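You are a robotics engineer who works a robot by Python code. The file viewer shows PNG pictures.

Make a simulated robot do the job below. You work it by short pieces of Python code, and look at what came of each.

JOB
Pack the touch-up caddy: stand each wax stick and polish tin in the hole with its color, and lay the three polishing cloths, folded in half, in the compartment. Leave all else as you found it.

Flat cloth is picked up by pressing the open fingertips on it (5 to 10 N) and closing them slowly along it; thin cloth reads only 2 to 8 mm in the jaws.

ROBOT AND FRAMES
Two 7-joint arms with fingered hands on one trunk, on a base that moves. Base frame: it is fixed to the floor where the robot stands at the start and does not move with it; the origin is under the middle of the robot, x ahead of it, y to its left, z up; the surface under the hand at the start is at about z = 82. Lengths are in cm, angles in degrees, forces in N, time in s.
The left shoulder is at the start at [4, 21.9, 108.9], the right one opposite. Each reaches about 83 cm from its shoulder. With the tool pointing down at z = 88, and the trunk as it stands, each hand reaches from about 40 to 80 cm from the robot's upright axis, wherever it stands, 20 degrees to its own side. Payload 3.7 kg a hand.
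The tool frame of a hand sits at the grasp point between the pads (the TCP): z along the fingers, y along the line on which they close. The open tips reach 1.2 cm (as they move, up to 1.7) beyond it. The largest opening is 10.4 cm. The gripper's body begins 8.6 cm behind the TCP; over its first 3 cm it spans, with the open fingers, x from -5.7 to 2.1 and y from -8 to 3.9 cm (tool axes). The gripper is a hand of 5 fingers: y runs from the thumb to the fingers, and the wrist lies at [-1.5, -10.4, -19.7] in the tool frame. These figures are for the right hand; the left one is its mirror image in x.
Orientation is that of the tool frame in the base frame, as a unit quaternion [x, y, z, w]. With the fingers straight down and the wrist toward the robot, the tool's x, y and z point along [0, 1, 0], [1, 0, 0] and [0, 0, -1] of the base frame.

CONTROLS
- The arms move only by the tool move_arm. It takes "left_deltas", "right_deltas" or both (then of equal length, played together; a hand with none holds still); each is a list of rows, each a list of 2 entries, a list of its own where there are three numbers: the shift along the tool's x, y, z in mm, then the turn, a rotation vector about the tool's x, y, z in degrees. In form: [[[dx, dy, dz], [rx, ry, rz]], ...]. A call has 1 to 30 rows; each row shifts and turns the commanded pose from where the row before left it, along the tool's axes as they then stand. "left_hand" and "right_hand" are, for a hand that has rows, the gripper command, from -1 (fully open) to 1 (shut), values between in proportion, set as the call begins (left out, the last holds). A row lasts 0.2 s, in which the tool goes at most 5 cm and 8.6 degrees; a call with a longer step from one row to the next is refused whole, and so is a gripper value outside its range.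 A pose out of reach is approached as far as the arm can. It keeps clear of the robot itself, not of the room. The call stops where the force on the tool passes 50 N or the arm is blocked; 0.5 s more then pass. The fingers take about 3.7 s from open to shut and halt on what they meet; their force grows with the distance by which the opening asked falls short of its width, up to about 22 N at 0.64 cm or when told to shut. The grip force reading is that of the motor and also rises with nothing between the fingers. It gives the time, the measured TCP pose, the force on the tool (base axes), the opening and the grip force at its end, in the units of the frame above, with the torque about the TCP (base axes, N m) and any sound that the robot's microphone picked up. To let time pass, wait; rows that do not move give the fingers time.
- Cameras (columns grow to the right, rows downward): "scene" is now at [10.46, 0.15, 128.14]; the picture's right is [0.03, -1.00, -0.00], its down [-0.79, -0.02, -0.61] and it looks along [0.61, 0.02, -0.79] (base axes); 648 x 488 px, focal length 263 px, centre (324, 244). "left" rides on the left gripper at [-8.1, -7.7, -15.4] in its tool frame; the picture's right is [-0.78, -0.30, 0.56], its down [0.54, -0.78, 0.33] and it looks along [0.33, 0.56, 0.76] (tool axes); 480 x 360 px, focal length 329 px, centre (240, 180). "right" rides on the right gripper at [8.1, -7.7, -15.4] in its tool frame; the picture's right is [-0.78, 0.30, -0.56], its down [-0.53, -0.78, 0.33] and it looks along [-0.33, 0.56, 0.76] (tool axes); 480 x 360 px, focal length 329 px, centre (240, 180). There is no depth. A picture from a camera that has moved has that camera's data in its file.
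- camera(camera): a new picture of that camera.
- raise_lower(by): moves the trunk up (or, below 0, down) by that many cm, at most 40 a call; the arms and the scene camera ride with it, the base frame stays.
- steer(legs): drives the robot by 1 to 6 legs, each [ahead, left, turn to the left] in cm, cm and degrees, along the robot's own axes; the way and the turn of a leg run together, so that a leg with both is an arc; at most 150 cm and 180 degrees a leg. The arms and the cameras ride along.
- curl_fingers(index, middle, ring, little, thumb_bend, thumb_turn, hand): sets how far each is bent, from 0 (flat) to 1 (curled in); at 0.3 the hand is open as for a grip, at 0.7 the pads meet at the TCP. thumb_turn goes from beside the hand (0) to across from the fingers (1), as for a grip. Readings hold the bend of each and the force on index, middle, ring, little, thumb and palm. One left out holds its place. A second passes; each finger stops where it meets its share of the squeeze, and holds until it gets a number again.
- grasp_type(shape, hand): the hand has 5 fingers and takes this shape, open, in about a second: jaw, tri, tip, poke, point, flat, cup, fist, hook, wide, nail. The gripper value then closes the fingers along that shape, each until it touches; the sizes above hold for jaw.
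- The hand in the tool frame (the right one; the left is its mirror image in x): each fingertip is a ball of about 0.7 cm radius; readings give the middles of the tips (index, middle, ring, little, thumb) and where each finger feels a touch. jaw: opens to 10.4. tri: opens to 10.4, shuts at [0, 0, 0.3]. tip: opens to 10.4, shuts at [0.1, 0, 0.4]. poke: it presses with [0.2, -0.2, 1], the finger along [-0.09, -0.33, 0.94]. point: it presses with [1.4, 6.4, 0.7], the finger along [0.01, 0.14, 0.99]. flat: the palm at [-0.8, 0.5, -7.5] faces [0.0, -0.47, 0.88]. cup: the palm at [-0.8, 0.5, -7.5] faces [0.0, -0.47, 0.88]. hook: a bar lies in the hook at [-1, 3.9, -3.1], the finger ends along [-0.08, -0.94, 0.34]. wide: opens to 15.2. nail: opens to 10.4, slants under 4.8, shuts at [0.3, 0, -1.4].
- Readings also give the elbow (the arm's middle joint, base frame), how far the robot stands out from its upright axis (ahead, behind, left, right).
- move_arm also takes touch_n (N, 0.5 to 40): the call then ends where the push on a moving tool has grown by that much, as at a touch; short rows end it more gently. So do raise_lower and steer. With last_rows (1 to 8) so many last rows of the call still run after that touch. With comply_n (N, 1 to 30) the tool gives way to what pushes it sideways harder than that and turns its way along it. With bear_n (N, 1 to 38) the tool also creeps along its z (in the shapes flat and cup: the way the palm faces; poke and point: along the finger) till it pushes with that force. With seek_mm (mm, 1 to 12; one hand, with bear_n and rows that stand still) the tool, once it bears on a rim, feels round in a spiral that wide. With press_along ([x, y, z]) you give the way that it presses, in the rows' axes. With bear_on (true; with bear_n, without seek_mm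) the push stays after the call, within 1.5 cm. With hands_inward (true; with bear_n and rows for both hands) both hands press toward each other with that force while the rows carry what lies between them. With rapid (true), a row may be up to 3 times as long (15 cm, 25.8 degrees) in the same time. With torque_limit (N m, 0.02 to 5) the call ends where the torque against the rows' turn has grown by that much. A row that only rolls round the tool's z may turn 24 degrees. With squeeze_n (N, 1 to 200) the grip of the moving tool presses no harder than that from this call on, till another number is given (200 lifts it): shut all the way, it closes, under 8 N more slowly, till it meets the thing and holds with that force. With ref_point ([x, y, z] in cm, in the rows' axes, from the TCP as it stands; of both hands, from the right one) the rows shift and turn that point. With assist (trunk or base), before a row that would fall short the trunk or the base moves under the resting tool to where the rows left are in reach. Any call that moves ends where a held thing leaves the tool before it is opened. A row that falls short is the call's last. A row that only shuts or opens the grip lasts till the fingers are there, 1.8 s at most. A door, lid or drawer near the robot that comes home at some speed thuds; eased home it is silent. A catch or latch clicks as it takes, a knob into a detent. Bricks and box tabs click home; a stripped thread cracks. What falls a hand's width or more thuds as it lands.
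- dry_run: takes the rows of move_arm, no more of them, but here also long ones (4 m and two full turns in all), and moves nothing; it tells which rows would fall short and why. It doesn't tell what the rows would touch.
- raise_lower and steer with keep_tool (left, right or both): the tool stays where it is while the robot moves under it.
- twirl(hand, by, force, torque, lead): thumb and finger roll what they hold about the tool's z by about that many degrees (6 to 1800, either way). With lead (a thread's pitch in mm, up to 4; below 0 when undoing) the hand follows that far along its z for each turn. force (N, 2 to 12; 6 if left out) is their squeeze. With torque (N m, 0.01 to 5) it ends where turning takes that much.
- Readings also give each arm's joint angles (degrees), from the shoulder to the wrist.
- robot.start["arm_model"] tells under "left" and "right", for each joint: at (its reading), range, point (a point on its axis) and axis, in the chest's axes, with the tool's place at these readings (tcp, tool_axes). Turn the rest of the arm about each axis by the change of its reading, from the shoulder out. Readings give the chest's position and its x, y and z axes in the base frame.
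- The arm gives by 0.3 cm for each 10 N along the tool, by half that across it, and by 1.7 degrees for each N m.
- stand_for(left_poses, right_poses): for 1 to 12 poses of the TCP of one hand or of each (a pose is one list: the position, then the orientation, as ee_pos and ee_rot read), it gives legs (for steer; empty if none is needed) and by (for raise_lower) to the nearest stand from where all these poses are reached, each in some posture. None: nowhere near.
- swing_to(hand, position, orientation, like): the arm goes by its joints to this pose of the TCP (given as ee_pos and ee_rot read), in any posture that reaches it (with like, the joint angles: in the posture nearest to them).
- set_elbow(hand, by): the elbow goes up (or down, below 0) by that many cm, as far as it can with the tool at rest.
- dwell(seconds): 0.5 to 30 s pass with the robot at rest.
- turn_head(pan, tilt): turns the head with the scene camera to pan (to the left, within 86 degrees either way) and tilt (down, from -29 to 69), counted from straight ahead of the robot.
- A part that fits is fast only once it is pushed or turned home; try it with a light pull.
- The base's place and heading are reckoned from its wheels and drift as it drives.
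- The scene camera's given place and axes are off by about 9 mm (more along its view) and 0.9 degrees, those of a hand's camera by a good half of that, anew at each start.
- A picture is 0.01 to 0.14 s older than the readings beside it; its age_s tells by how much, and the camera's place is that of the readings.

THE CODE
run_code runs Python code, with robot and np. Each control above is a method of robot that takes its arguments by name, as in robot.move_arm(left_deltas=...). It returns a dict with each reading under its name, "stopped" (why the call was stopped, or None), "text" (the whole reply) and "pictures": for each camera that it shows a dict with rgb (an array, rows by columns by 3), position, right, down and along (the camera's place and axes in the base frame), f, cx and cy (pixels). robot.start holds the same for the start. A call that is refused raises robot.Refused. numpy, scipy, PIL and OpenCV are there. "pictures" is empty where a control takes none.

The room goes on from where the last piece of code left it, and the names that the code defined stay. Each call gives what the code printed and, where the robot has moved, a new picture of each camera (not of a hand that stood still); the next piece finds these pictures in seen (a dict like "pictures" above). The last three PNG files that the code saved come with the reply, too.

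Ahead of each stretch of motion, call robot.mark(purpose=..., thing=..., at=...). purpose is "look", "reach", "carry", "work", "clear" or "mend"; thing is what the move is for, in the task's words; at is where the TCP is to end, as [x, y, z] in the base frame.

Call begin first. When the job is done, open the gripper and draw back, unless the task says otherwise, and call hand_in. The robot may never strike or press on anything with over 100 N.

Request:
begin()

```text
The code runs in /workdir/runs/start0.
clock: 0.0
left_ee_pos: [53.17, 14.76, 98.0]
left_ee_rot: [0.705, 0.709, 0.002, -0.001]
left_contact_force: [0.0, 0.0, 0.0]
left_ft_torque: [0.0, 0.0, 0.0]
left_finger_gap: 10.36
left_finger_force: 0.0
left_shape: jaw
left_bend: [0.3, 0.3, 0.3, 0.3, 0.3, 0.97]
left_finger forces: [0.0, 0.0, 0.0, 0.0, 0.1, 0.1]
left_fingertips: [[-0.54, 5.77, 0.34], [1.05, 5.93, 0.4], [2.81, 5.93, -0.04], [4.3, 5.69, -1.92], [0.06, -5.91, 0.27]]
left_joint angles: [78.8, 36.5, -57.9, 106.1, 53.6, -98.5, 55.9]
left_elbow: [30.18, 39.4, 104.71]
right_ee_pos: [41.31, -22.4, 100.17]
right_ee_rot: [0.705, 0.71, 0.001, -0.005]
right_contact_force: [0.0, 0.0, 0.0]
right_ft_torque: [0.0, 0.0, 0.0]
right_finger_gap: 10.36
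right_finger_force: 0.0
right_shape: jaw
right_bend: [0.3, 0.3, 0.3, 0.3, 0.3, 0.97]
right_finger forces: [0.0, 0.1, 0.1, 0.1, 0.0, 0.0]
right_fingertips: [[0.6, 5.78, 0.3], [-1.09, 5.89, 0.42], [-2.76, 5.84, 0.01], [-4.28, 5.74, -1.95], [0.02, -5.82, 0.21]]
right_joint angles: [85.4, 61.8, -58.5, 130.8, -107.7, 96.7, -117.3]
right_elbow: [20.5, -49.12, 108.59]
trunk travel left (down, up): [-32.6, 14.6]
robot x, y, heading: [-0.11, 0.34, 0.0]
stands out: [61.0, 39.0, 47.0, 56.0]
chest position: [0.19, -0.05, 108.8]
chest axes: [[1.0, 0.0, -0.0017], [0.0, 1.0, 0.0005], [0.0017, -0.0005, 1.0]]
head pan, tilt: [1.5, 52.5]
at 0 s; pictures: scene, right, left
```

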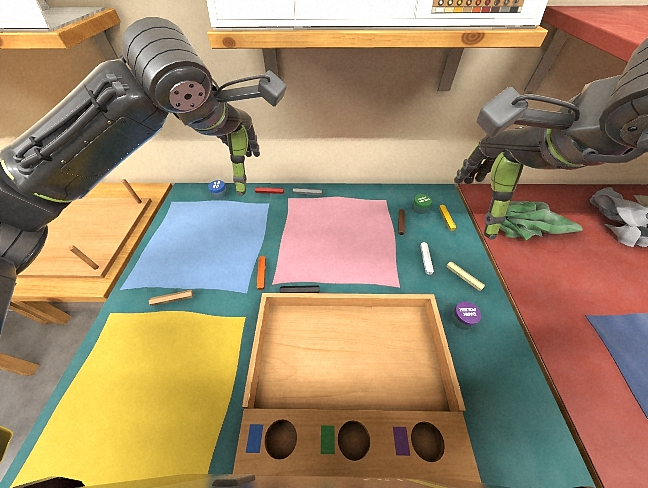

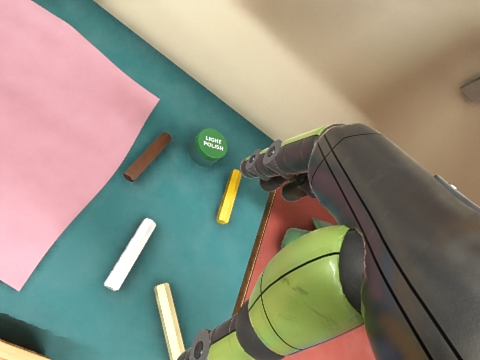

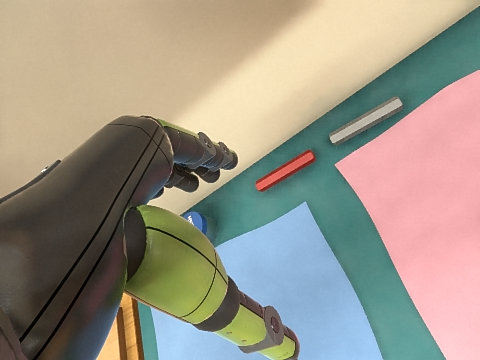

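```python
import numpy as np, cv2, json
from PIL import Image
s=robot.start
print(s.keys())
print(s['text'] if 'text' in s else '')
for k,v in s['pictures'].items():
    print(k,{a:b for a,b in v.items() if a!='rgb'})
print(s['arm_model'])
im=s['pictures']['scene']['rgb']
Image.fromarray(im).resize((1944,1464),Image.LANCZOS).save('scene0.png')
```

```text
dict_keys(['stopped', 'text', 'clock', 'left_ee_pos', 'left_ee_rot', 'left_contact_force', 'left_ft_torque', 'left_finger_gap', 'left_finger_force', 'left_shape', 'left_bend', 'left_finger forces', 'left_fingertips', 'left_joint angles', 'left_elbow', 'right_ee_pos', 'right_ee_rot', 'right_contact_force', 'right_ft_torque', 'right_finger_gap', 'right_finger_force', 'right_shape', 'right_bend', 'right_finger forces', 'right_fingertips', 'right_joint angles', 'right_elbow', 'trunk travel left (down, up)', 'robot x, y, heading', 'stands out', 'chest position', 'chest axes', 'head pan, tilt', 'pictures', 'arm_model'])
clock: 0.0
left_ee_pos: [53.17, 14.76, 98.0]
left_ee_rot: [0.705, 0.709, 0.002, -0.001]
left_contact_force: [0.0, 0.0, 0.0]
left_ft_torque: [0.0, 0.0, 0.0]
left_finger_gap: 10.36
left_finger_force: 0.0
left_shape: jaw
left_bend: [0.3, 0.3, 0.3, 0.3, 0.3, 0.97]
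left_finger forces: [0.0, 0.0, 0.0, 0.0, 0.1, 0.1]
left_fingertips: [[-0.54, 5.77, 0.34], [1.05, 5.93, 0.4], [2.81, 5.93, -0.04], [4.3, 5.69, -1.92], [0.06, -5.91, 0.27]]
left_joint angles: [78.8, 36.5, -57.9, 106.1, 53.6, -98.5, 55.9]
left_elbow: [30.18, 39.4, 104.71]
right_ee_pos: [41.31, -22.4, 100.17]
right_ee_rot: [0.705, 0.71, 0.001, -0.005]
right_contact_force: [0.0, 0.0, 0.0]
right_ft_torque: [0.0, 0.0, 0.0]
right_finger_gap: 10.36
right_finger_force: 0.0
right_shape: jaw
right_bend: [0.3, 0.3, 0.3, 0.3, 0.3, 0.97]
right_finger forces: [0.0, 0.1, 0.1, 0.1, 0.0, 0.0]
right_fingertips: [[0.6, 5.78, 0.3], [-1.09, 5.89, 0.42], [-2.76, 5.84, 0.01], [-4.28, 5.74, -1.95], [0.02, -5.82, 0.21]]
right_joint angles: [85.4, 61.8, -58.5, 130.8, -107.7, 96.7, -117.3]
right_elbow: [20.5, -49.12, 108.59]
trunk travel left (down, up): [-32.6, 14.6]
robot x, y, heading: [-0.11, 0.34, 0.0]
stands out: [61.0, 39.0, 47.0, 56.0]
chest position: [0.19, -0.05, 108.8]
chest axes: [[1.0, 0.0, -0.0017], [0.0, 1.0, 0.0005], [0.0017, -0.0005, 1.0]]
head pan, tilt: [1.5, 52.5]
scene {'position': array([ 10.46,   0.15, 128.14]), 'right': array([ 2.590e-02, -9.997e-01, -6.000e-04]), 'down': array([-0.7943, -0.0203, -0.6072]), 'along': array([ 0.607 ,  0.0162, -0.7945]), 'f': 263.0, 'cx': 324.0, 'cy': 244.0, 'age_s': 0.019}
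right {'position': array([ 33.67, -14.43, 115.73]), 'right': array([ 0.3041, -0.7784,  0.5491]), 'down': array([-0.7751, -0.5373, -0.3324]), 'along': array([ 0.5538, -0.3245, -0.7668]), 'f': 328.6, 'cx': 240.0, 'cy': 180.0, 'age_s': 0.033}
left {'position': array([ 45.52,   6.5 , 113.33]), 'right': array([-0.292 , -0.7753, -0.56  ]), 'down': array([-0.7791,  0.5325, -0.3309]), 'along': array([ 0.5548,  0.3397, -0.7595]), 'f': 328.6, 'cx': 240.0, 'cy': 180.0, 'age_s': 0.019}
{'left': {'at': [78.76, 36.48, -57.91, 106.09, 53.61, -98.5, 55.94], 'range': [[-66.0, 170.0], [-23.0, 147.0], [-147.0, 147.0], [2.0, 144.0], [-164.0, 164.0], [-115.0, 115.0], [-172.0, 172.0]], 'point': [[3.81, 15.12, 0.06], [3.81, 21.97, 0.05], [11.32, 27.63, -1.43], [30.03, 39.46, -4.04], [35.2, 32.56, 0.12], [42.27, 16.25, 9.1], [45.6, 16.27, 4.72]], 'axis': [[0.0, -1.0, 0.0005], [0.1932, 0.0005, 0.9812], [-0.7889, -0.5945, 0.1557], [0.1461, -0.4276, -0.8921], [-0.3549, 0.8191, -0.4507], [-0.6567, -0.5616, -0.5034], [-0.6057, -0.005, 0.7957]], 'slides': [False, False, False, False, False, False, False], 'tcp': [52.81, 14.85, -10.58], 'tool_axes': [[-0.0045, 1.0, 0.0029], [1.0, 0.0045, 0.0049], [0.0049, 0.0029, -1.0]]}, 'right': {'at': [85.36, 61.75, -58.45, 130.85, -107.69, 96.71, -117.34], 'range': [[-66.0, 170.0], [-23.0, 147.0], [-147.0, 147.0], [2.0, 144.0], [-164.0, 164.0], [-115.0, 115.0], [-172.0, 172.0]], 'point': [[3.81, -15.01, 0.07], [3.81, -21.86, 0.08], [8.3, -30.24, -0.27], [20.36, -48.99, -0.17], [24.81, -41.54, 3.88], [30.56, -23.99, 11.32], [33.86, -23.94, 6.92]], 'axis': [[0.0, -1.0, 0.0005], [-0.0791, -0.0005, -0.9969], [0.4718, -0.8809, -0.037], [-0.3921, -0.2472, 0.8861], [0.2888, 0.8815, 0.3737], [-0.713, 0.4585, -0.5305], [0.6008, 0.0095, -0.7993]], 'slides': [False, False, False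, False, False, False, False], 'tcp': [40.97, -22.28, -8.41], 'tool_axes': [[-0.0063, 1.0, 0.0071], [1.0, 0.0063, -0.0012], [-0.0012, 0.0071, -1.0]]}}
at 0 s; pictures: scene0.png
```

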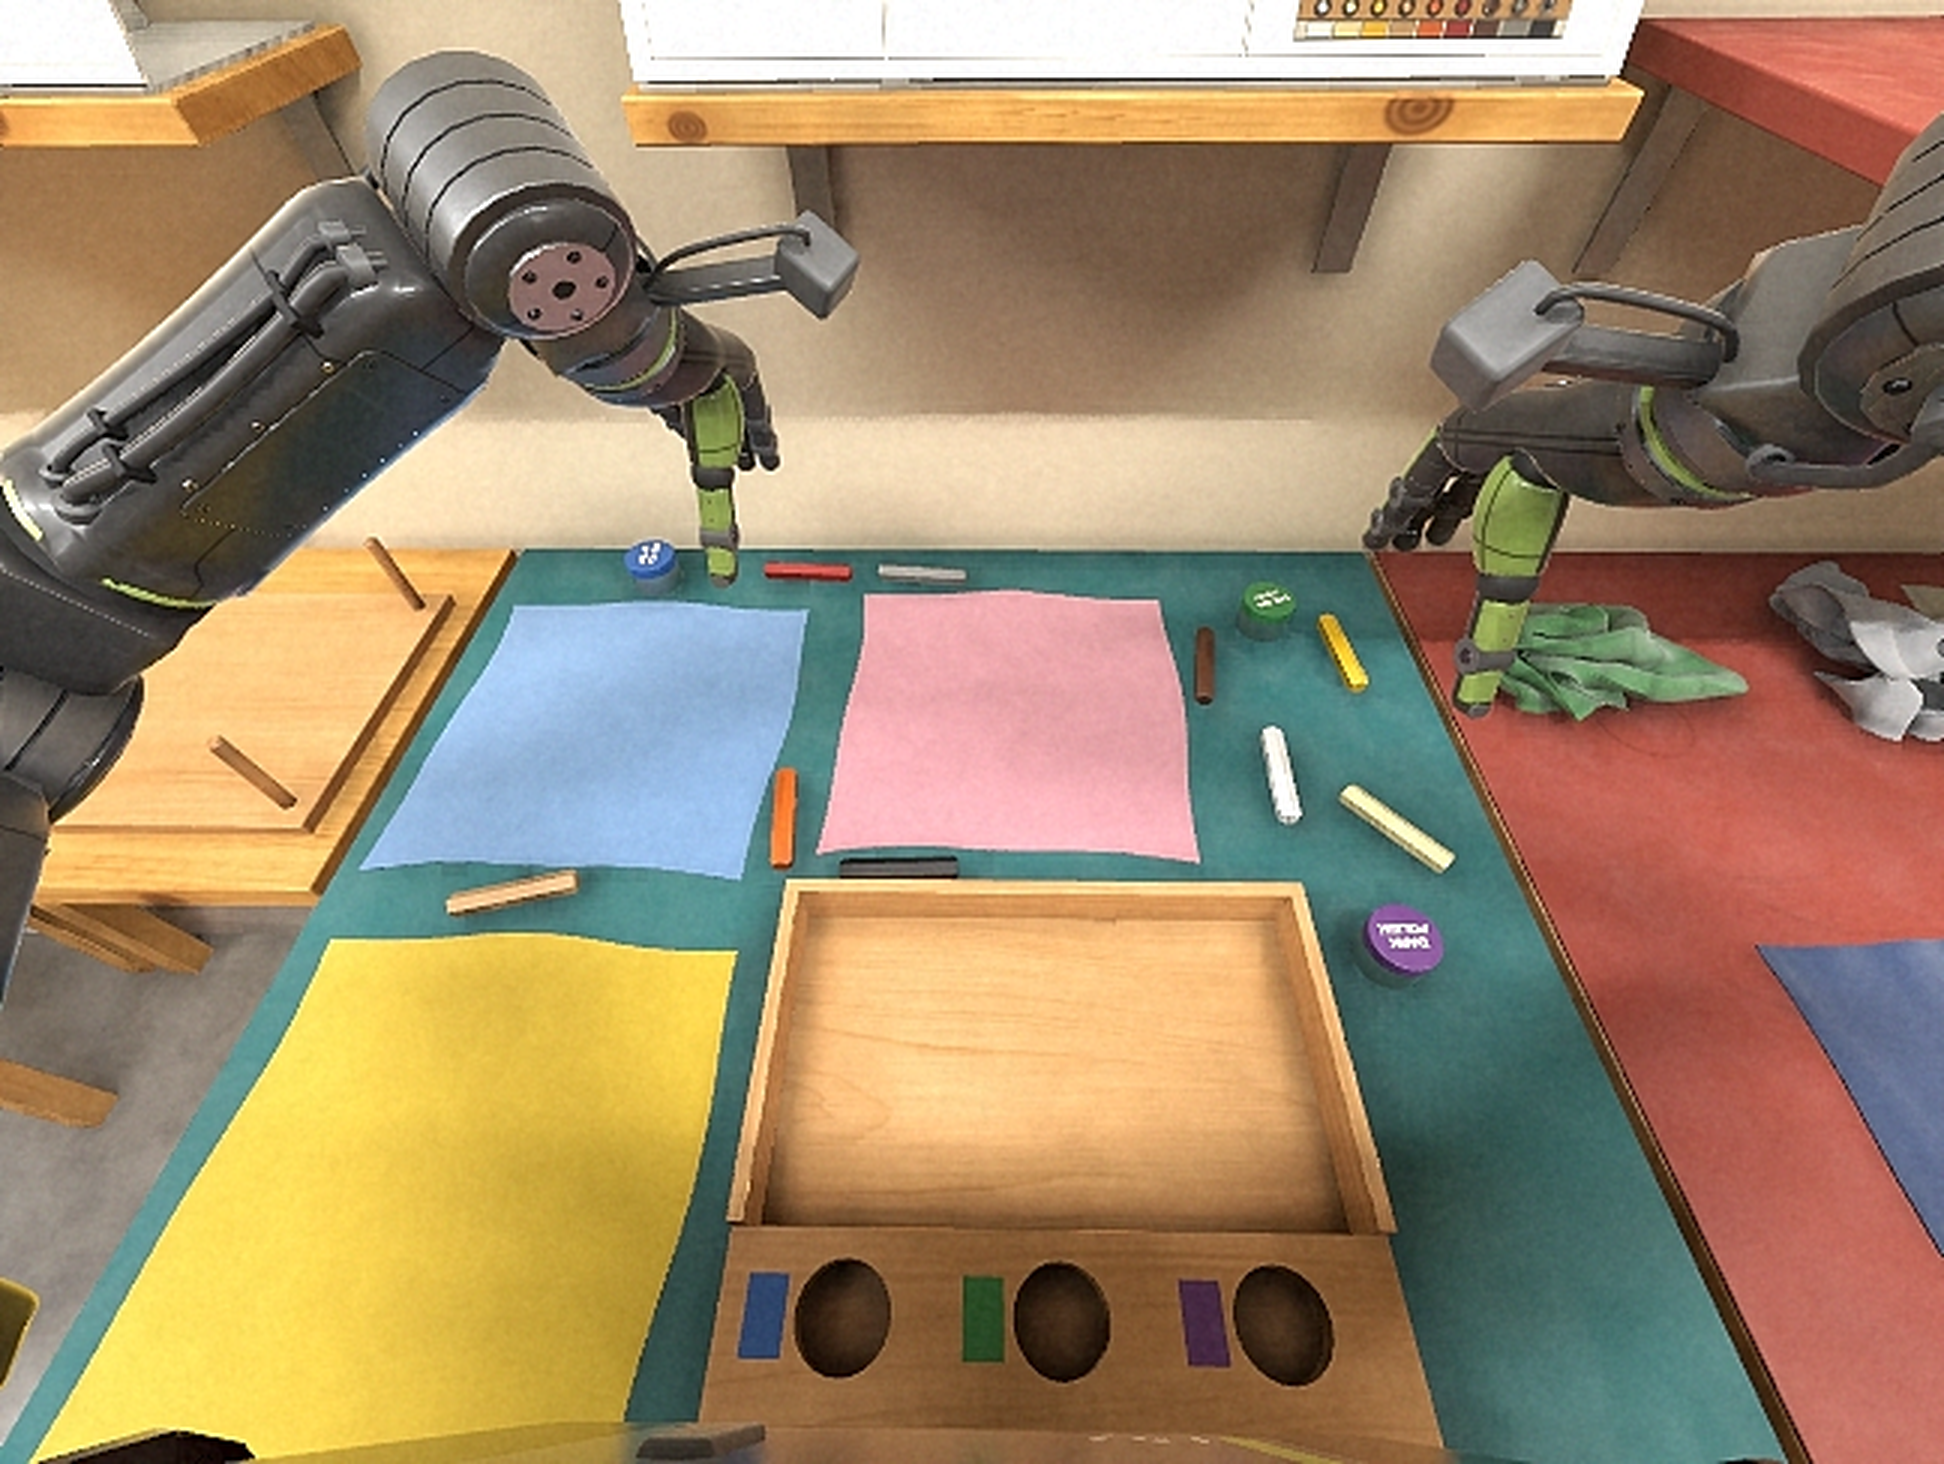

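```python
robot.mark(purpose="look", thing="card on the shelf above the touch-up caddy", at=[53.2,14.8,98.0])
r=robot.turn_head(pan=0,tilt=12)
p=robot.camera(camera='scene')['pictures']['scene']
Image.fromarray(p['rgb']).resize((1944,1464),Image.LANCZOS).save('scene1.png')
P_card=p
print({a:b for a,b in p.items() if a!='rgb'})
```

```text
{'position': array([ 1.2810e+01, -6.0000e-02,  1.3509e+02]), 'right': array([ 1.e-03, -1.e+00, -5.e-04]), 'down': array([-2.086e-01,  3.000e-04, -9.780e-01]), 'along': array([ 0.978 ,  0.0011, -0.2086]), 'f': 263.0, 'cx': 324.0, 'cy': 244.0, 'age_s': 0.027}
at 1 s; pictures: scene, scene1.png
```

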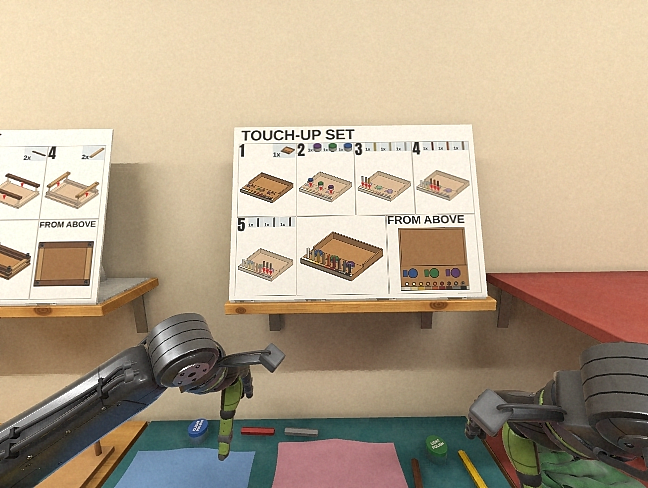

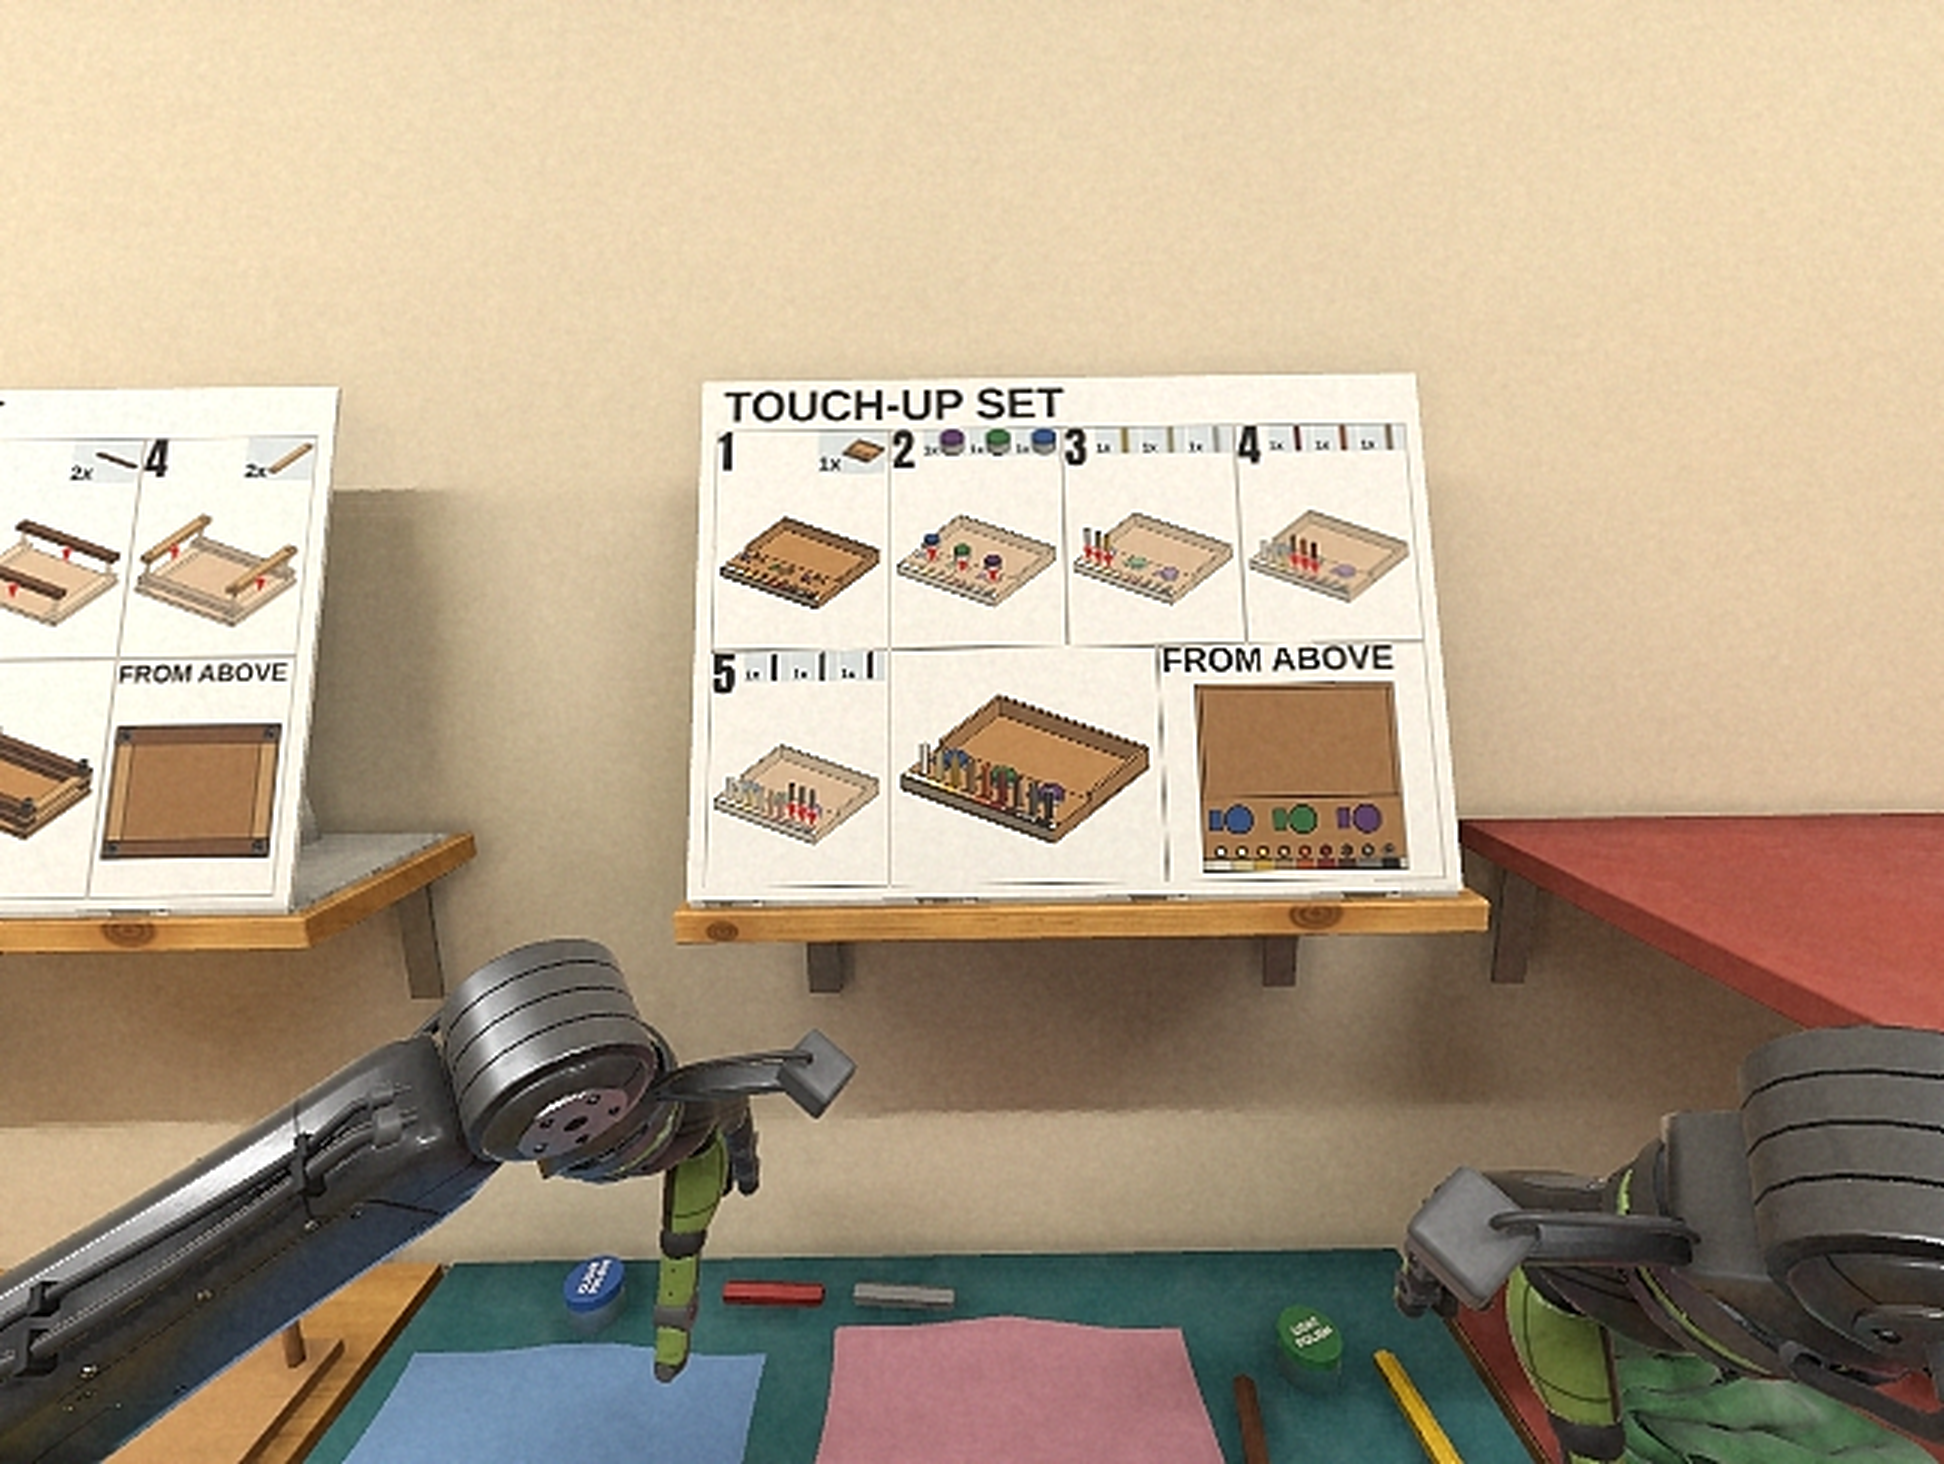

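```python
def crop(p,x0,y0,x1,y1,k=4,name='c.png',grid=False):
    im=Image.fromarray(p['rgb'][y0:y1,x0:x1]).resize(((x1-x0)*k,(y1-y0)*k),Image.LANCZOS)
    if grid:
        a=np.array(im).copy()
        for x in range((x0+9)//10*10,x1,10):
            X=int((x-x0+0.5)*k); cv2.line(a,(X,0),(X,6),(255,0,0),1)
            if x%20==0: cv2.putText(a,str(x),(X-12,18),0,0.4,(255,0,0),1)
        for y in range((y0+9)//10*10,y1,10):
            Y=int((y-y0+0.5)*k); cv2.line(a,(0,Y),(6,Y),(255,0,0),1)
            if y%20==0: cv2.putText(a,str(y),(8,Y+4),0,0.4,(255,0,0),1)
        im=Image.fromarray(a)
    im.save(name)
def ray(p,u,v):
    d=np.array(p['along'])+np.array(p['right'])*(u-p['cx'])/p['f']+np.array(p['down'])*(v-p['cy'])/p['f']
    return np.array(p['position'],float),d/np.linalg.norm(d)
def onz(p,u,v,z):
    o,d=ray(p,u,v); return o+d*(z-o[2])/d[2]
def proj(p,X):
    d=np.array(X,float)-p['position']; w=d@p['along']
    return np.array([p['cx']+p['f']*(d@p['right'])/w, p['cy']+p['f']*(d@p['down'])/w])
def tri(obs):
    A=np.zeros((3,3));b=np.zeros(3)
    for p,u,v in obs:
        o,d=ray(p,u,v);M=np.eye(3)-np.outer(d,d);A+=M;b+=M@o
    X=np.linalg.solve(A,b)
    return X,[np.round(proj(p,X)-[u,v],1) for p,u,v in obs]
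np.set_printoptions(precision=2,suppress=True,linewidth=160)
crop(P_card,225,120,500,320,7,'card.png')
S0=s['pictures']['scene'];R0=s['pictures']['right'];L0=s['pictures']['left']
pts={'red':[(766,571),(851,572)],'gray':[(879,572),(967,574)],'brown':[(1205,629),(1205,701)],'yellow':[(1327,617),(1358,688)],'white':[(1272,729),(1291,820)],'cream':[(1347,792),(1449,864)],'orange':[(786,770),(781,865)],'black':[(840,867),(958,867)],'tan':[(447,906),(578,880)]}
for k,v in pts.items():
    a,b=[onz(S0,u/3,w/3,82.6) for u,w in v]; print(k,a,b,np.linalg.norm(a-b))
for k,v in {'blue':[(513,605),(809,611),(740,880),(360,869)],'pink':[(864,595),(1159,601),(1200,863),(817,853)],'yellow':[(329,939),(737,952)],'table':[(520,549),(1375,552),(0,1464),(1790,1464)]}.items():
    print(k,[onz(S0,u/3,w/3,82) for u,w in v])
print('caddy',[onz(S0,u/3,w/3,85.5) for u,w in [(786,879),(1302,883),(1395,1232),(727,1222),(843,1318),(1062,1322),(1284,1325)]])
print('shelf',tri([(S0,623/3,97/3),(P_card,676/3,910/3)]),tri([(S0,1643/3,90/3),(P_card,1488/3,896/3)]),tri([(S0,636/3,146/3),(P_card,678/3,942/3)]))
print('corner pink',tri([(S0,1159/3,601/3),(R0,159,100),(P_card,1181/3,1329/3)]),tri([(S0,864/3,595/3),(L0,335,164),(P_card,835/3,1329/3)]),tri([(S0,1200/3,863/3),(R0,19,291)]))
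print('green tin',tri([(S0,1270/3,600/3),(R0,212,144),(P_card,1311/3,1333/3)]))
print('red shelf',tri([(S0,1640/3,18/3),(P_card,1462/3,820/3)]))
```

```text
red [62.24 19.26 82.6 ] [62.3  11.93 82.6 ] 7.332127625427687
gray [62.36  9.52 82.6 ] [62.29  1.95 82.6 ] 7.572120433778436
brown [ 56.19 -17.44  82.6 ] [ 48.62 -16.29  82.6 ] 7.656991335178321
yellow [ 57.82 -27.62  82.6 ] [ 50.2  -28.08  82.6 ] 7.632954275479421
white [ 46.08 -20.76  82.6 ] [ 38.39 -20.46  82.6 ] 7.703529922486765
cream [ 40.73 -24.79  82.6 ] [ 35.34 -29.9   82.6 ] 7.428132929406024
orange [41.57 14.02 82.6 ] [34.17 13.09 82.6 ] 7.4603589276726705
black [34.12  9.27 82.6 ] [34.32  1.69 82.6 ] 7.58229459642985
tan [30.81 33.37 82.6 ] [32.78 25.81 82.6 ] 7.8154920857789385
blue [array([58.15, 39.97, 82.  ]), array([58.06, 15.01, 82.  ]), array([33.34, 15.71, 82.  ]), array([33.49, 40.58, 82.  ])]
pink [array([60.11, 10.63, 82.  ]), array([ 60.  , -14.31,  82.  ]), array([ 35.33, -14.07,  82.  ]), array([35.42, 11.04, 82.  ])]
yellow [array([28.73, 40.11, 82.  ]), array([28.55, 14.91, 82.  ])]
table [array([65.29, 42.07, 82.  ]), array([ 66.81, -34.28,  82.  ]), array([ 4.96, 41.93, 82.  ]), array([  6.96, -35.14,  82.  ])]
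caddy [array([31.74, 11.81, 85.5 ]), array([ 32.26, -18.85,  85.5 ]), array([ 14.71, -19.1 ,  85.5 ]), array([14.31, 11.58, 85.5 ]), array([10.9 ,  5.78, 85.5 ]), array([11.01, -3.71, 85.5 ]), array([ 11.15, -13.29,  85.5 ])]
shelf (array([ 48.01,  14.38, 118.85]), [array([ 1.7, -0. ]), array([-1.4,  0.1])]) (array([ 49.23, -25.09, 119.03]), [array([ 3.6, -0.4]), array([-2.7,  0. ])]) (array([ 47.59,  14.25, 117.4 ]), [array([ 1.7, -0. ]), array([-1.5,  0.1])])
corner pink (array([ 60.03, -14.61,  81.9 ]), [array([1.1, 0.2]), array([-3.3,  6.4]), array([-2.5, -5.4])]) (array([65.87, 11.06, 75.71]), [array([3.1, 2.5]), array([-3. ,  8.2]), array([ 0.5, -6.7])]) (array([ 35.95, -14.15,  81.11]), [array([-1.1, -0.7]), array([1.3, 2.6])])
green tin (array([ 56.93, -22.35,  85.03]), [array([1.1, 0.4]), array([-2.5,  5.9]), array([-3.3, -5.2])])
red shelf (array([ 60.92, -30.76, 119.03]), [array([ 4. , -0.7]), array([-2.8,  0.2])])
at 1 s; pictures: card.png
```

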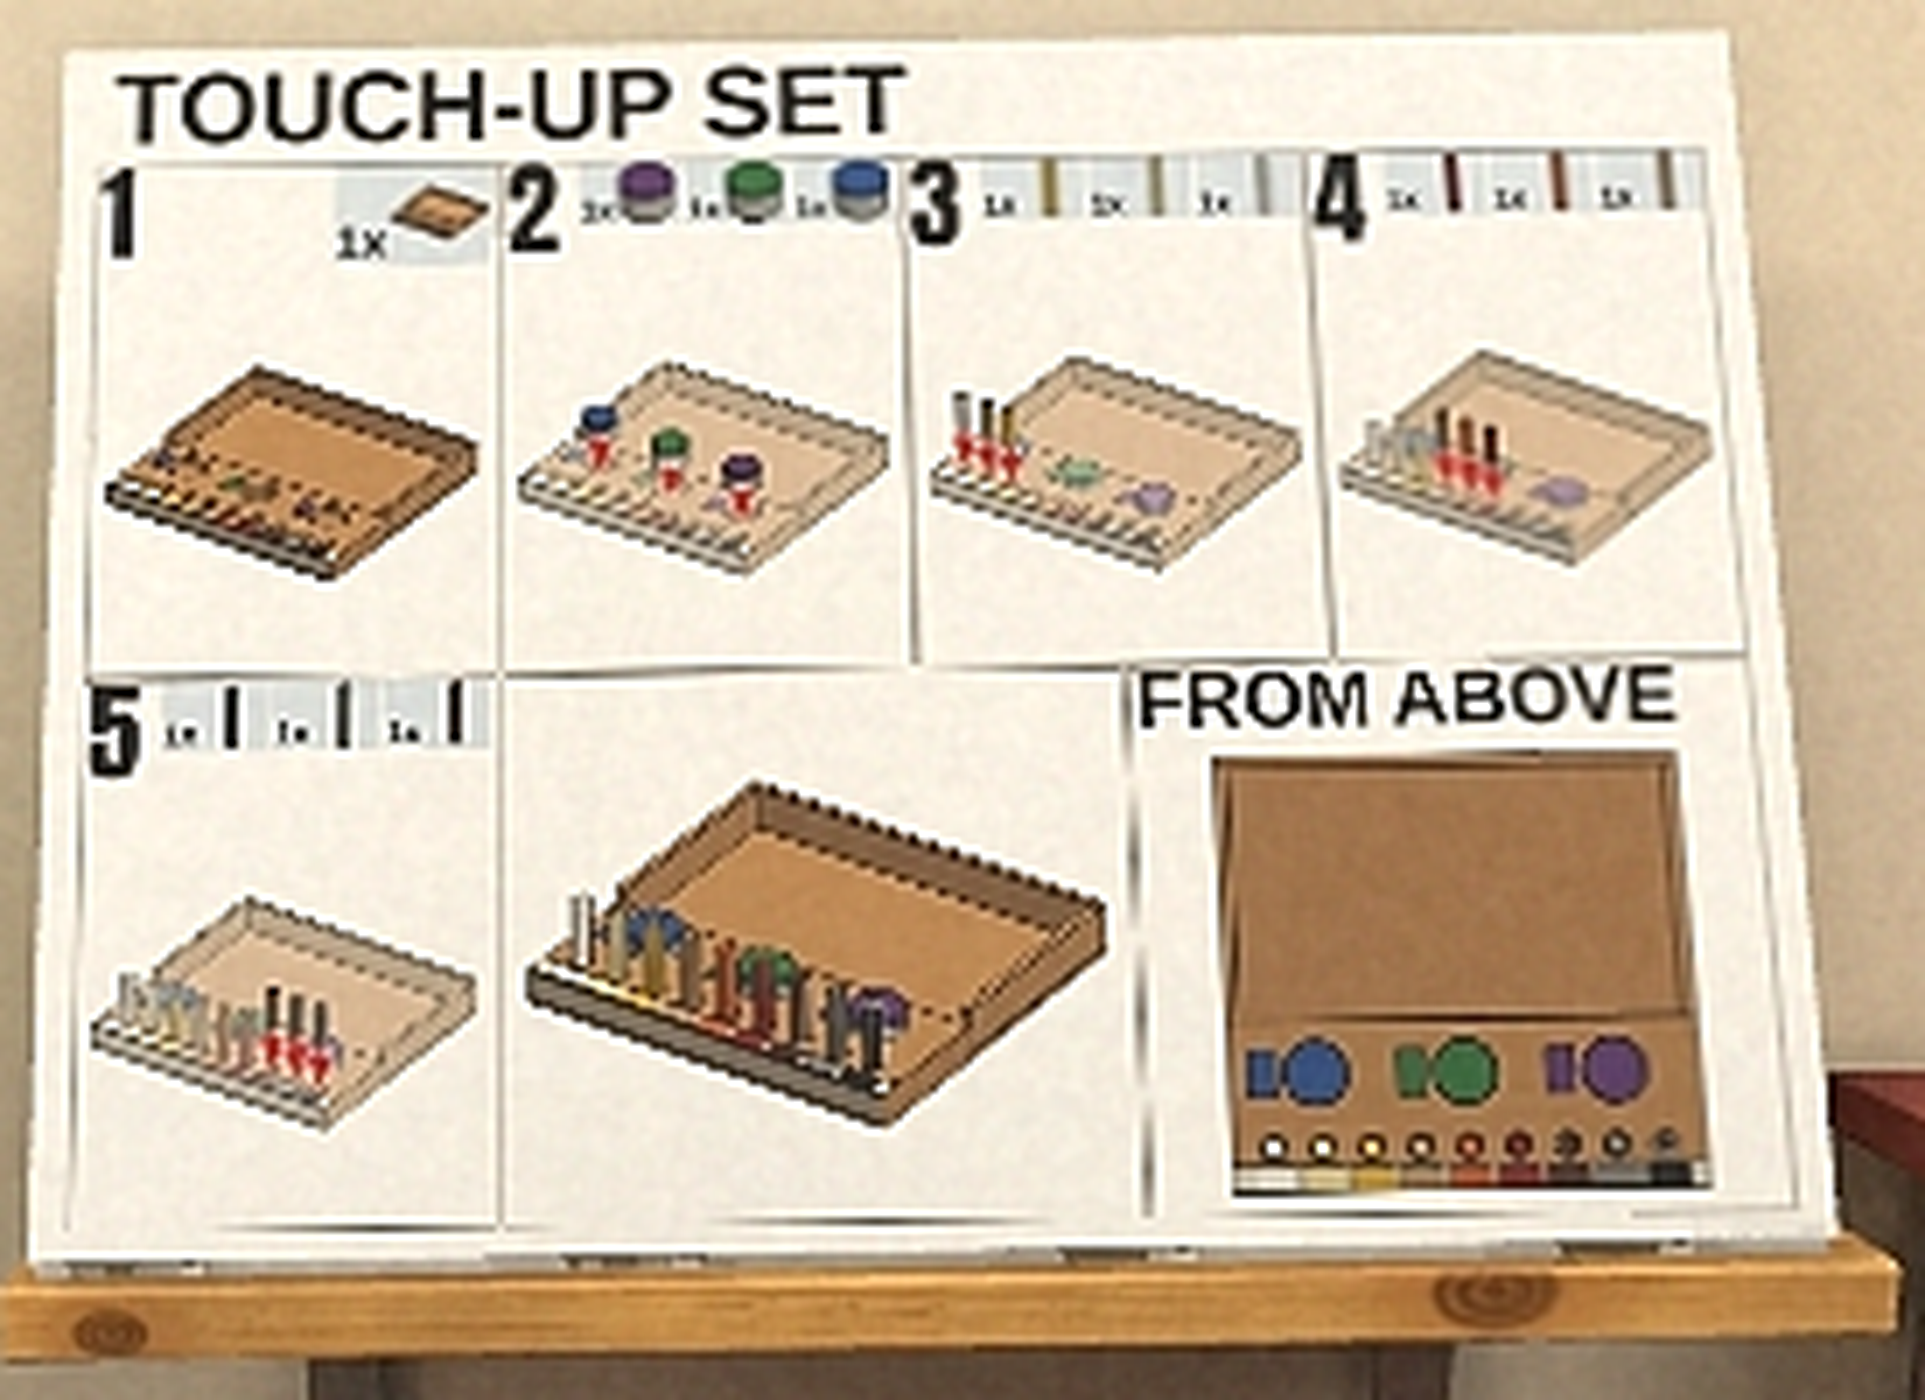

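```python
from scipy.spatial.transform import Rotation as Rot, Slerp
from scipy.optimize import least_squares
robot.mark(purpose="look", thing="polish tins and wax sticks on the table", at=[53.2,14.8,98.0])
r=robot.turn_head(pan=0,tilt=50)
last=r
def snap(cam,n=4):
    ps=[robot.camera(camera=cam)['pictures'][cam] for i in range(n)]
    p=dict(ps[-1]); p['rgb']=np.mean([q['rgb'].astype(float) for q in ps],0).round().astype(np.uint8)
    return p
S1=snap('scene');R1=snap('right');L1=snap('left')
print(r['text'])
crop(S1,180,165,520,345,5,'a.png',True)
crop(R1,80,90,280,360,5,'b.png',True)
crop(L1,160,70,420,260,5,'c.png',True)
AM=s['arm_model']
def fk(side,q,full=False):
    m=AM[side]; R=np.eye(3); t=np.zeros(3); pts=[];axs=[]
    for i in range(7):
        a=np.array(m['axis'][i]);a=a/np.linalg.norm(a);p=np.array(m['point'][i])
        pts.append(R@p+t);axs.append(R@a)
        Ri=Rot.from_rotvec(a*np.radians(q[i]-m['at'][i])).as_matrix()
        t=R@(p-Ri@p)+t;R=R@Ri
    P=R@np.array(m['tcp'])+t; M=R@np.array(m['tool_axes']).T
    return (P,M,np.array(pts),np.array(axs)) if full else (P,M)
for sd in('left','right'):
    P,M,pts,axs=fk(sd,AM[sd]['at'],True); print(P,M,np.linalg.norm(pts[3]-pts[1]),np.linalg.norm(pts[5]-pts[3]),M.T@(pts[5]-P),M.T@(pts[6]-P),M.T@axs[6])
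```

```text
clock: 2.9
left_ee_pos: [53.17, 14.74, 97.99]
left_ee_rot: [0.705, 0.709, 0.002, -0.002]
left_contact_force: [0.1, 0.0, 0.1]
left_ft_torque: [0.0, 0.01, 0.0]
left_finger_gap: 10.36
left_finger_force: 0.0
left_shape: jaw
left_bend: [0.3, 0.3, 0.3, 0.3, 0.3, 0.97]
left_finger forces: [0.0, 0.0, 0.0, 0.0, 0.0, 0.0]
left_fingertips: [[-0.54, 5.77, 0.34], [1.05, 5.93, 0.4], [2.81, 5.93, -0.04], [4.3, 5.69, -1.92], [0.06, -5.91, 0.27]]
left_joint angles: [78.8, 36.4, -57.9, 106.0, 53.6, -98.6, 55.9]
left_elbow: [30.18, 39.4, 104.71]
right_ee_pos: [41.32, -22.41, 100.15]
right_ee_rot: [0.705, 0.71, 0.001, -0.005]
right_contact_force: [0.0, 0.1, -0.1]
right_ft_torque: [-0.01, -0.01, 0.0]
right_finger_gap: 10.36
right_finger_force: 0.1
right_shape: jaw
right_bend: [0.3, 0.3, 0.3, 0.3, 0.3, 0.97]
right_finger forces: [0.0, 0.0, 0.1, 0.0, 0.0, 0.0]
right_fingertips: [[0.6, 5.78, 0.3], [-1.09, 5.89, 0.42], [-2.76, 5.84, 0.01], [-4.28, 5.74, -1.95], [0.02, -5.82, 0.21]]
right_joint angles: [85.3, 61.8, -58.5, 130.8, -107.7, 96.7, -117.4]
right_elbow: [20.51, -49.1, 108.6]
trunk travel left (down, up): [-32.6, 14.6]
robot x, y, heading: [-0.11, 0.34, 0.0]
stands out: [61.0, 39.0, 47.0, 56.0]
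chest position: [0.19, -0.05, 108.8]
chest axes: [[1.0, 0.0, -0.0017], [0.0, 1.0, 0.0005], [0.0017, -0.0005, 1.0]]
head pan, tilt: [0.1, 50.0]
[ 52.81  14.85 -10.58] [[-0.  1.  0.]
 [ 1.  0.  0.]
 [ 0.  0. -1.]] 31.782331569600117 29.345890683364853 [  1.5  -10.44 -19.73] [  1.5   -7.13 -15.33] [ 0.  -0.6 -0.8]
[ 40.97 -22.28  -8.41] [[-0.01  1.   -0.  ]
 [ 1.    0.01  0.01]
 [ 0.01 -0.   -1.  ]] 31.780527056674188 29.343825585632153 [ -1.5  -10.44 -19.73] [ -1.51  -7.14 -15.33] [0.  0.6 0.8]
at 3 s; pictures: scene, a.png, b.png, c.png
```

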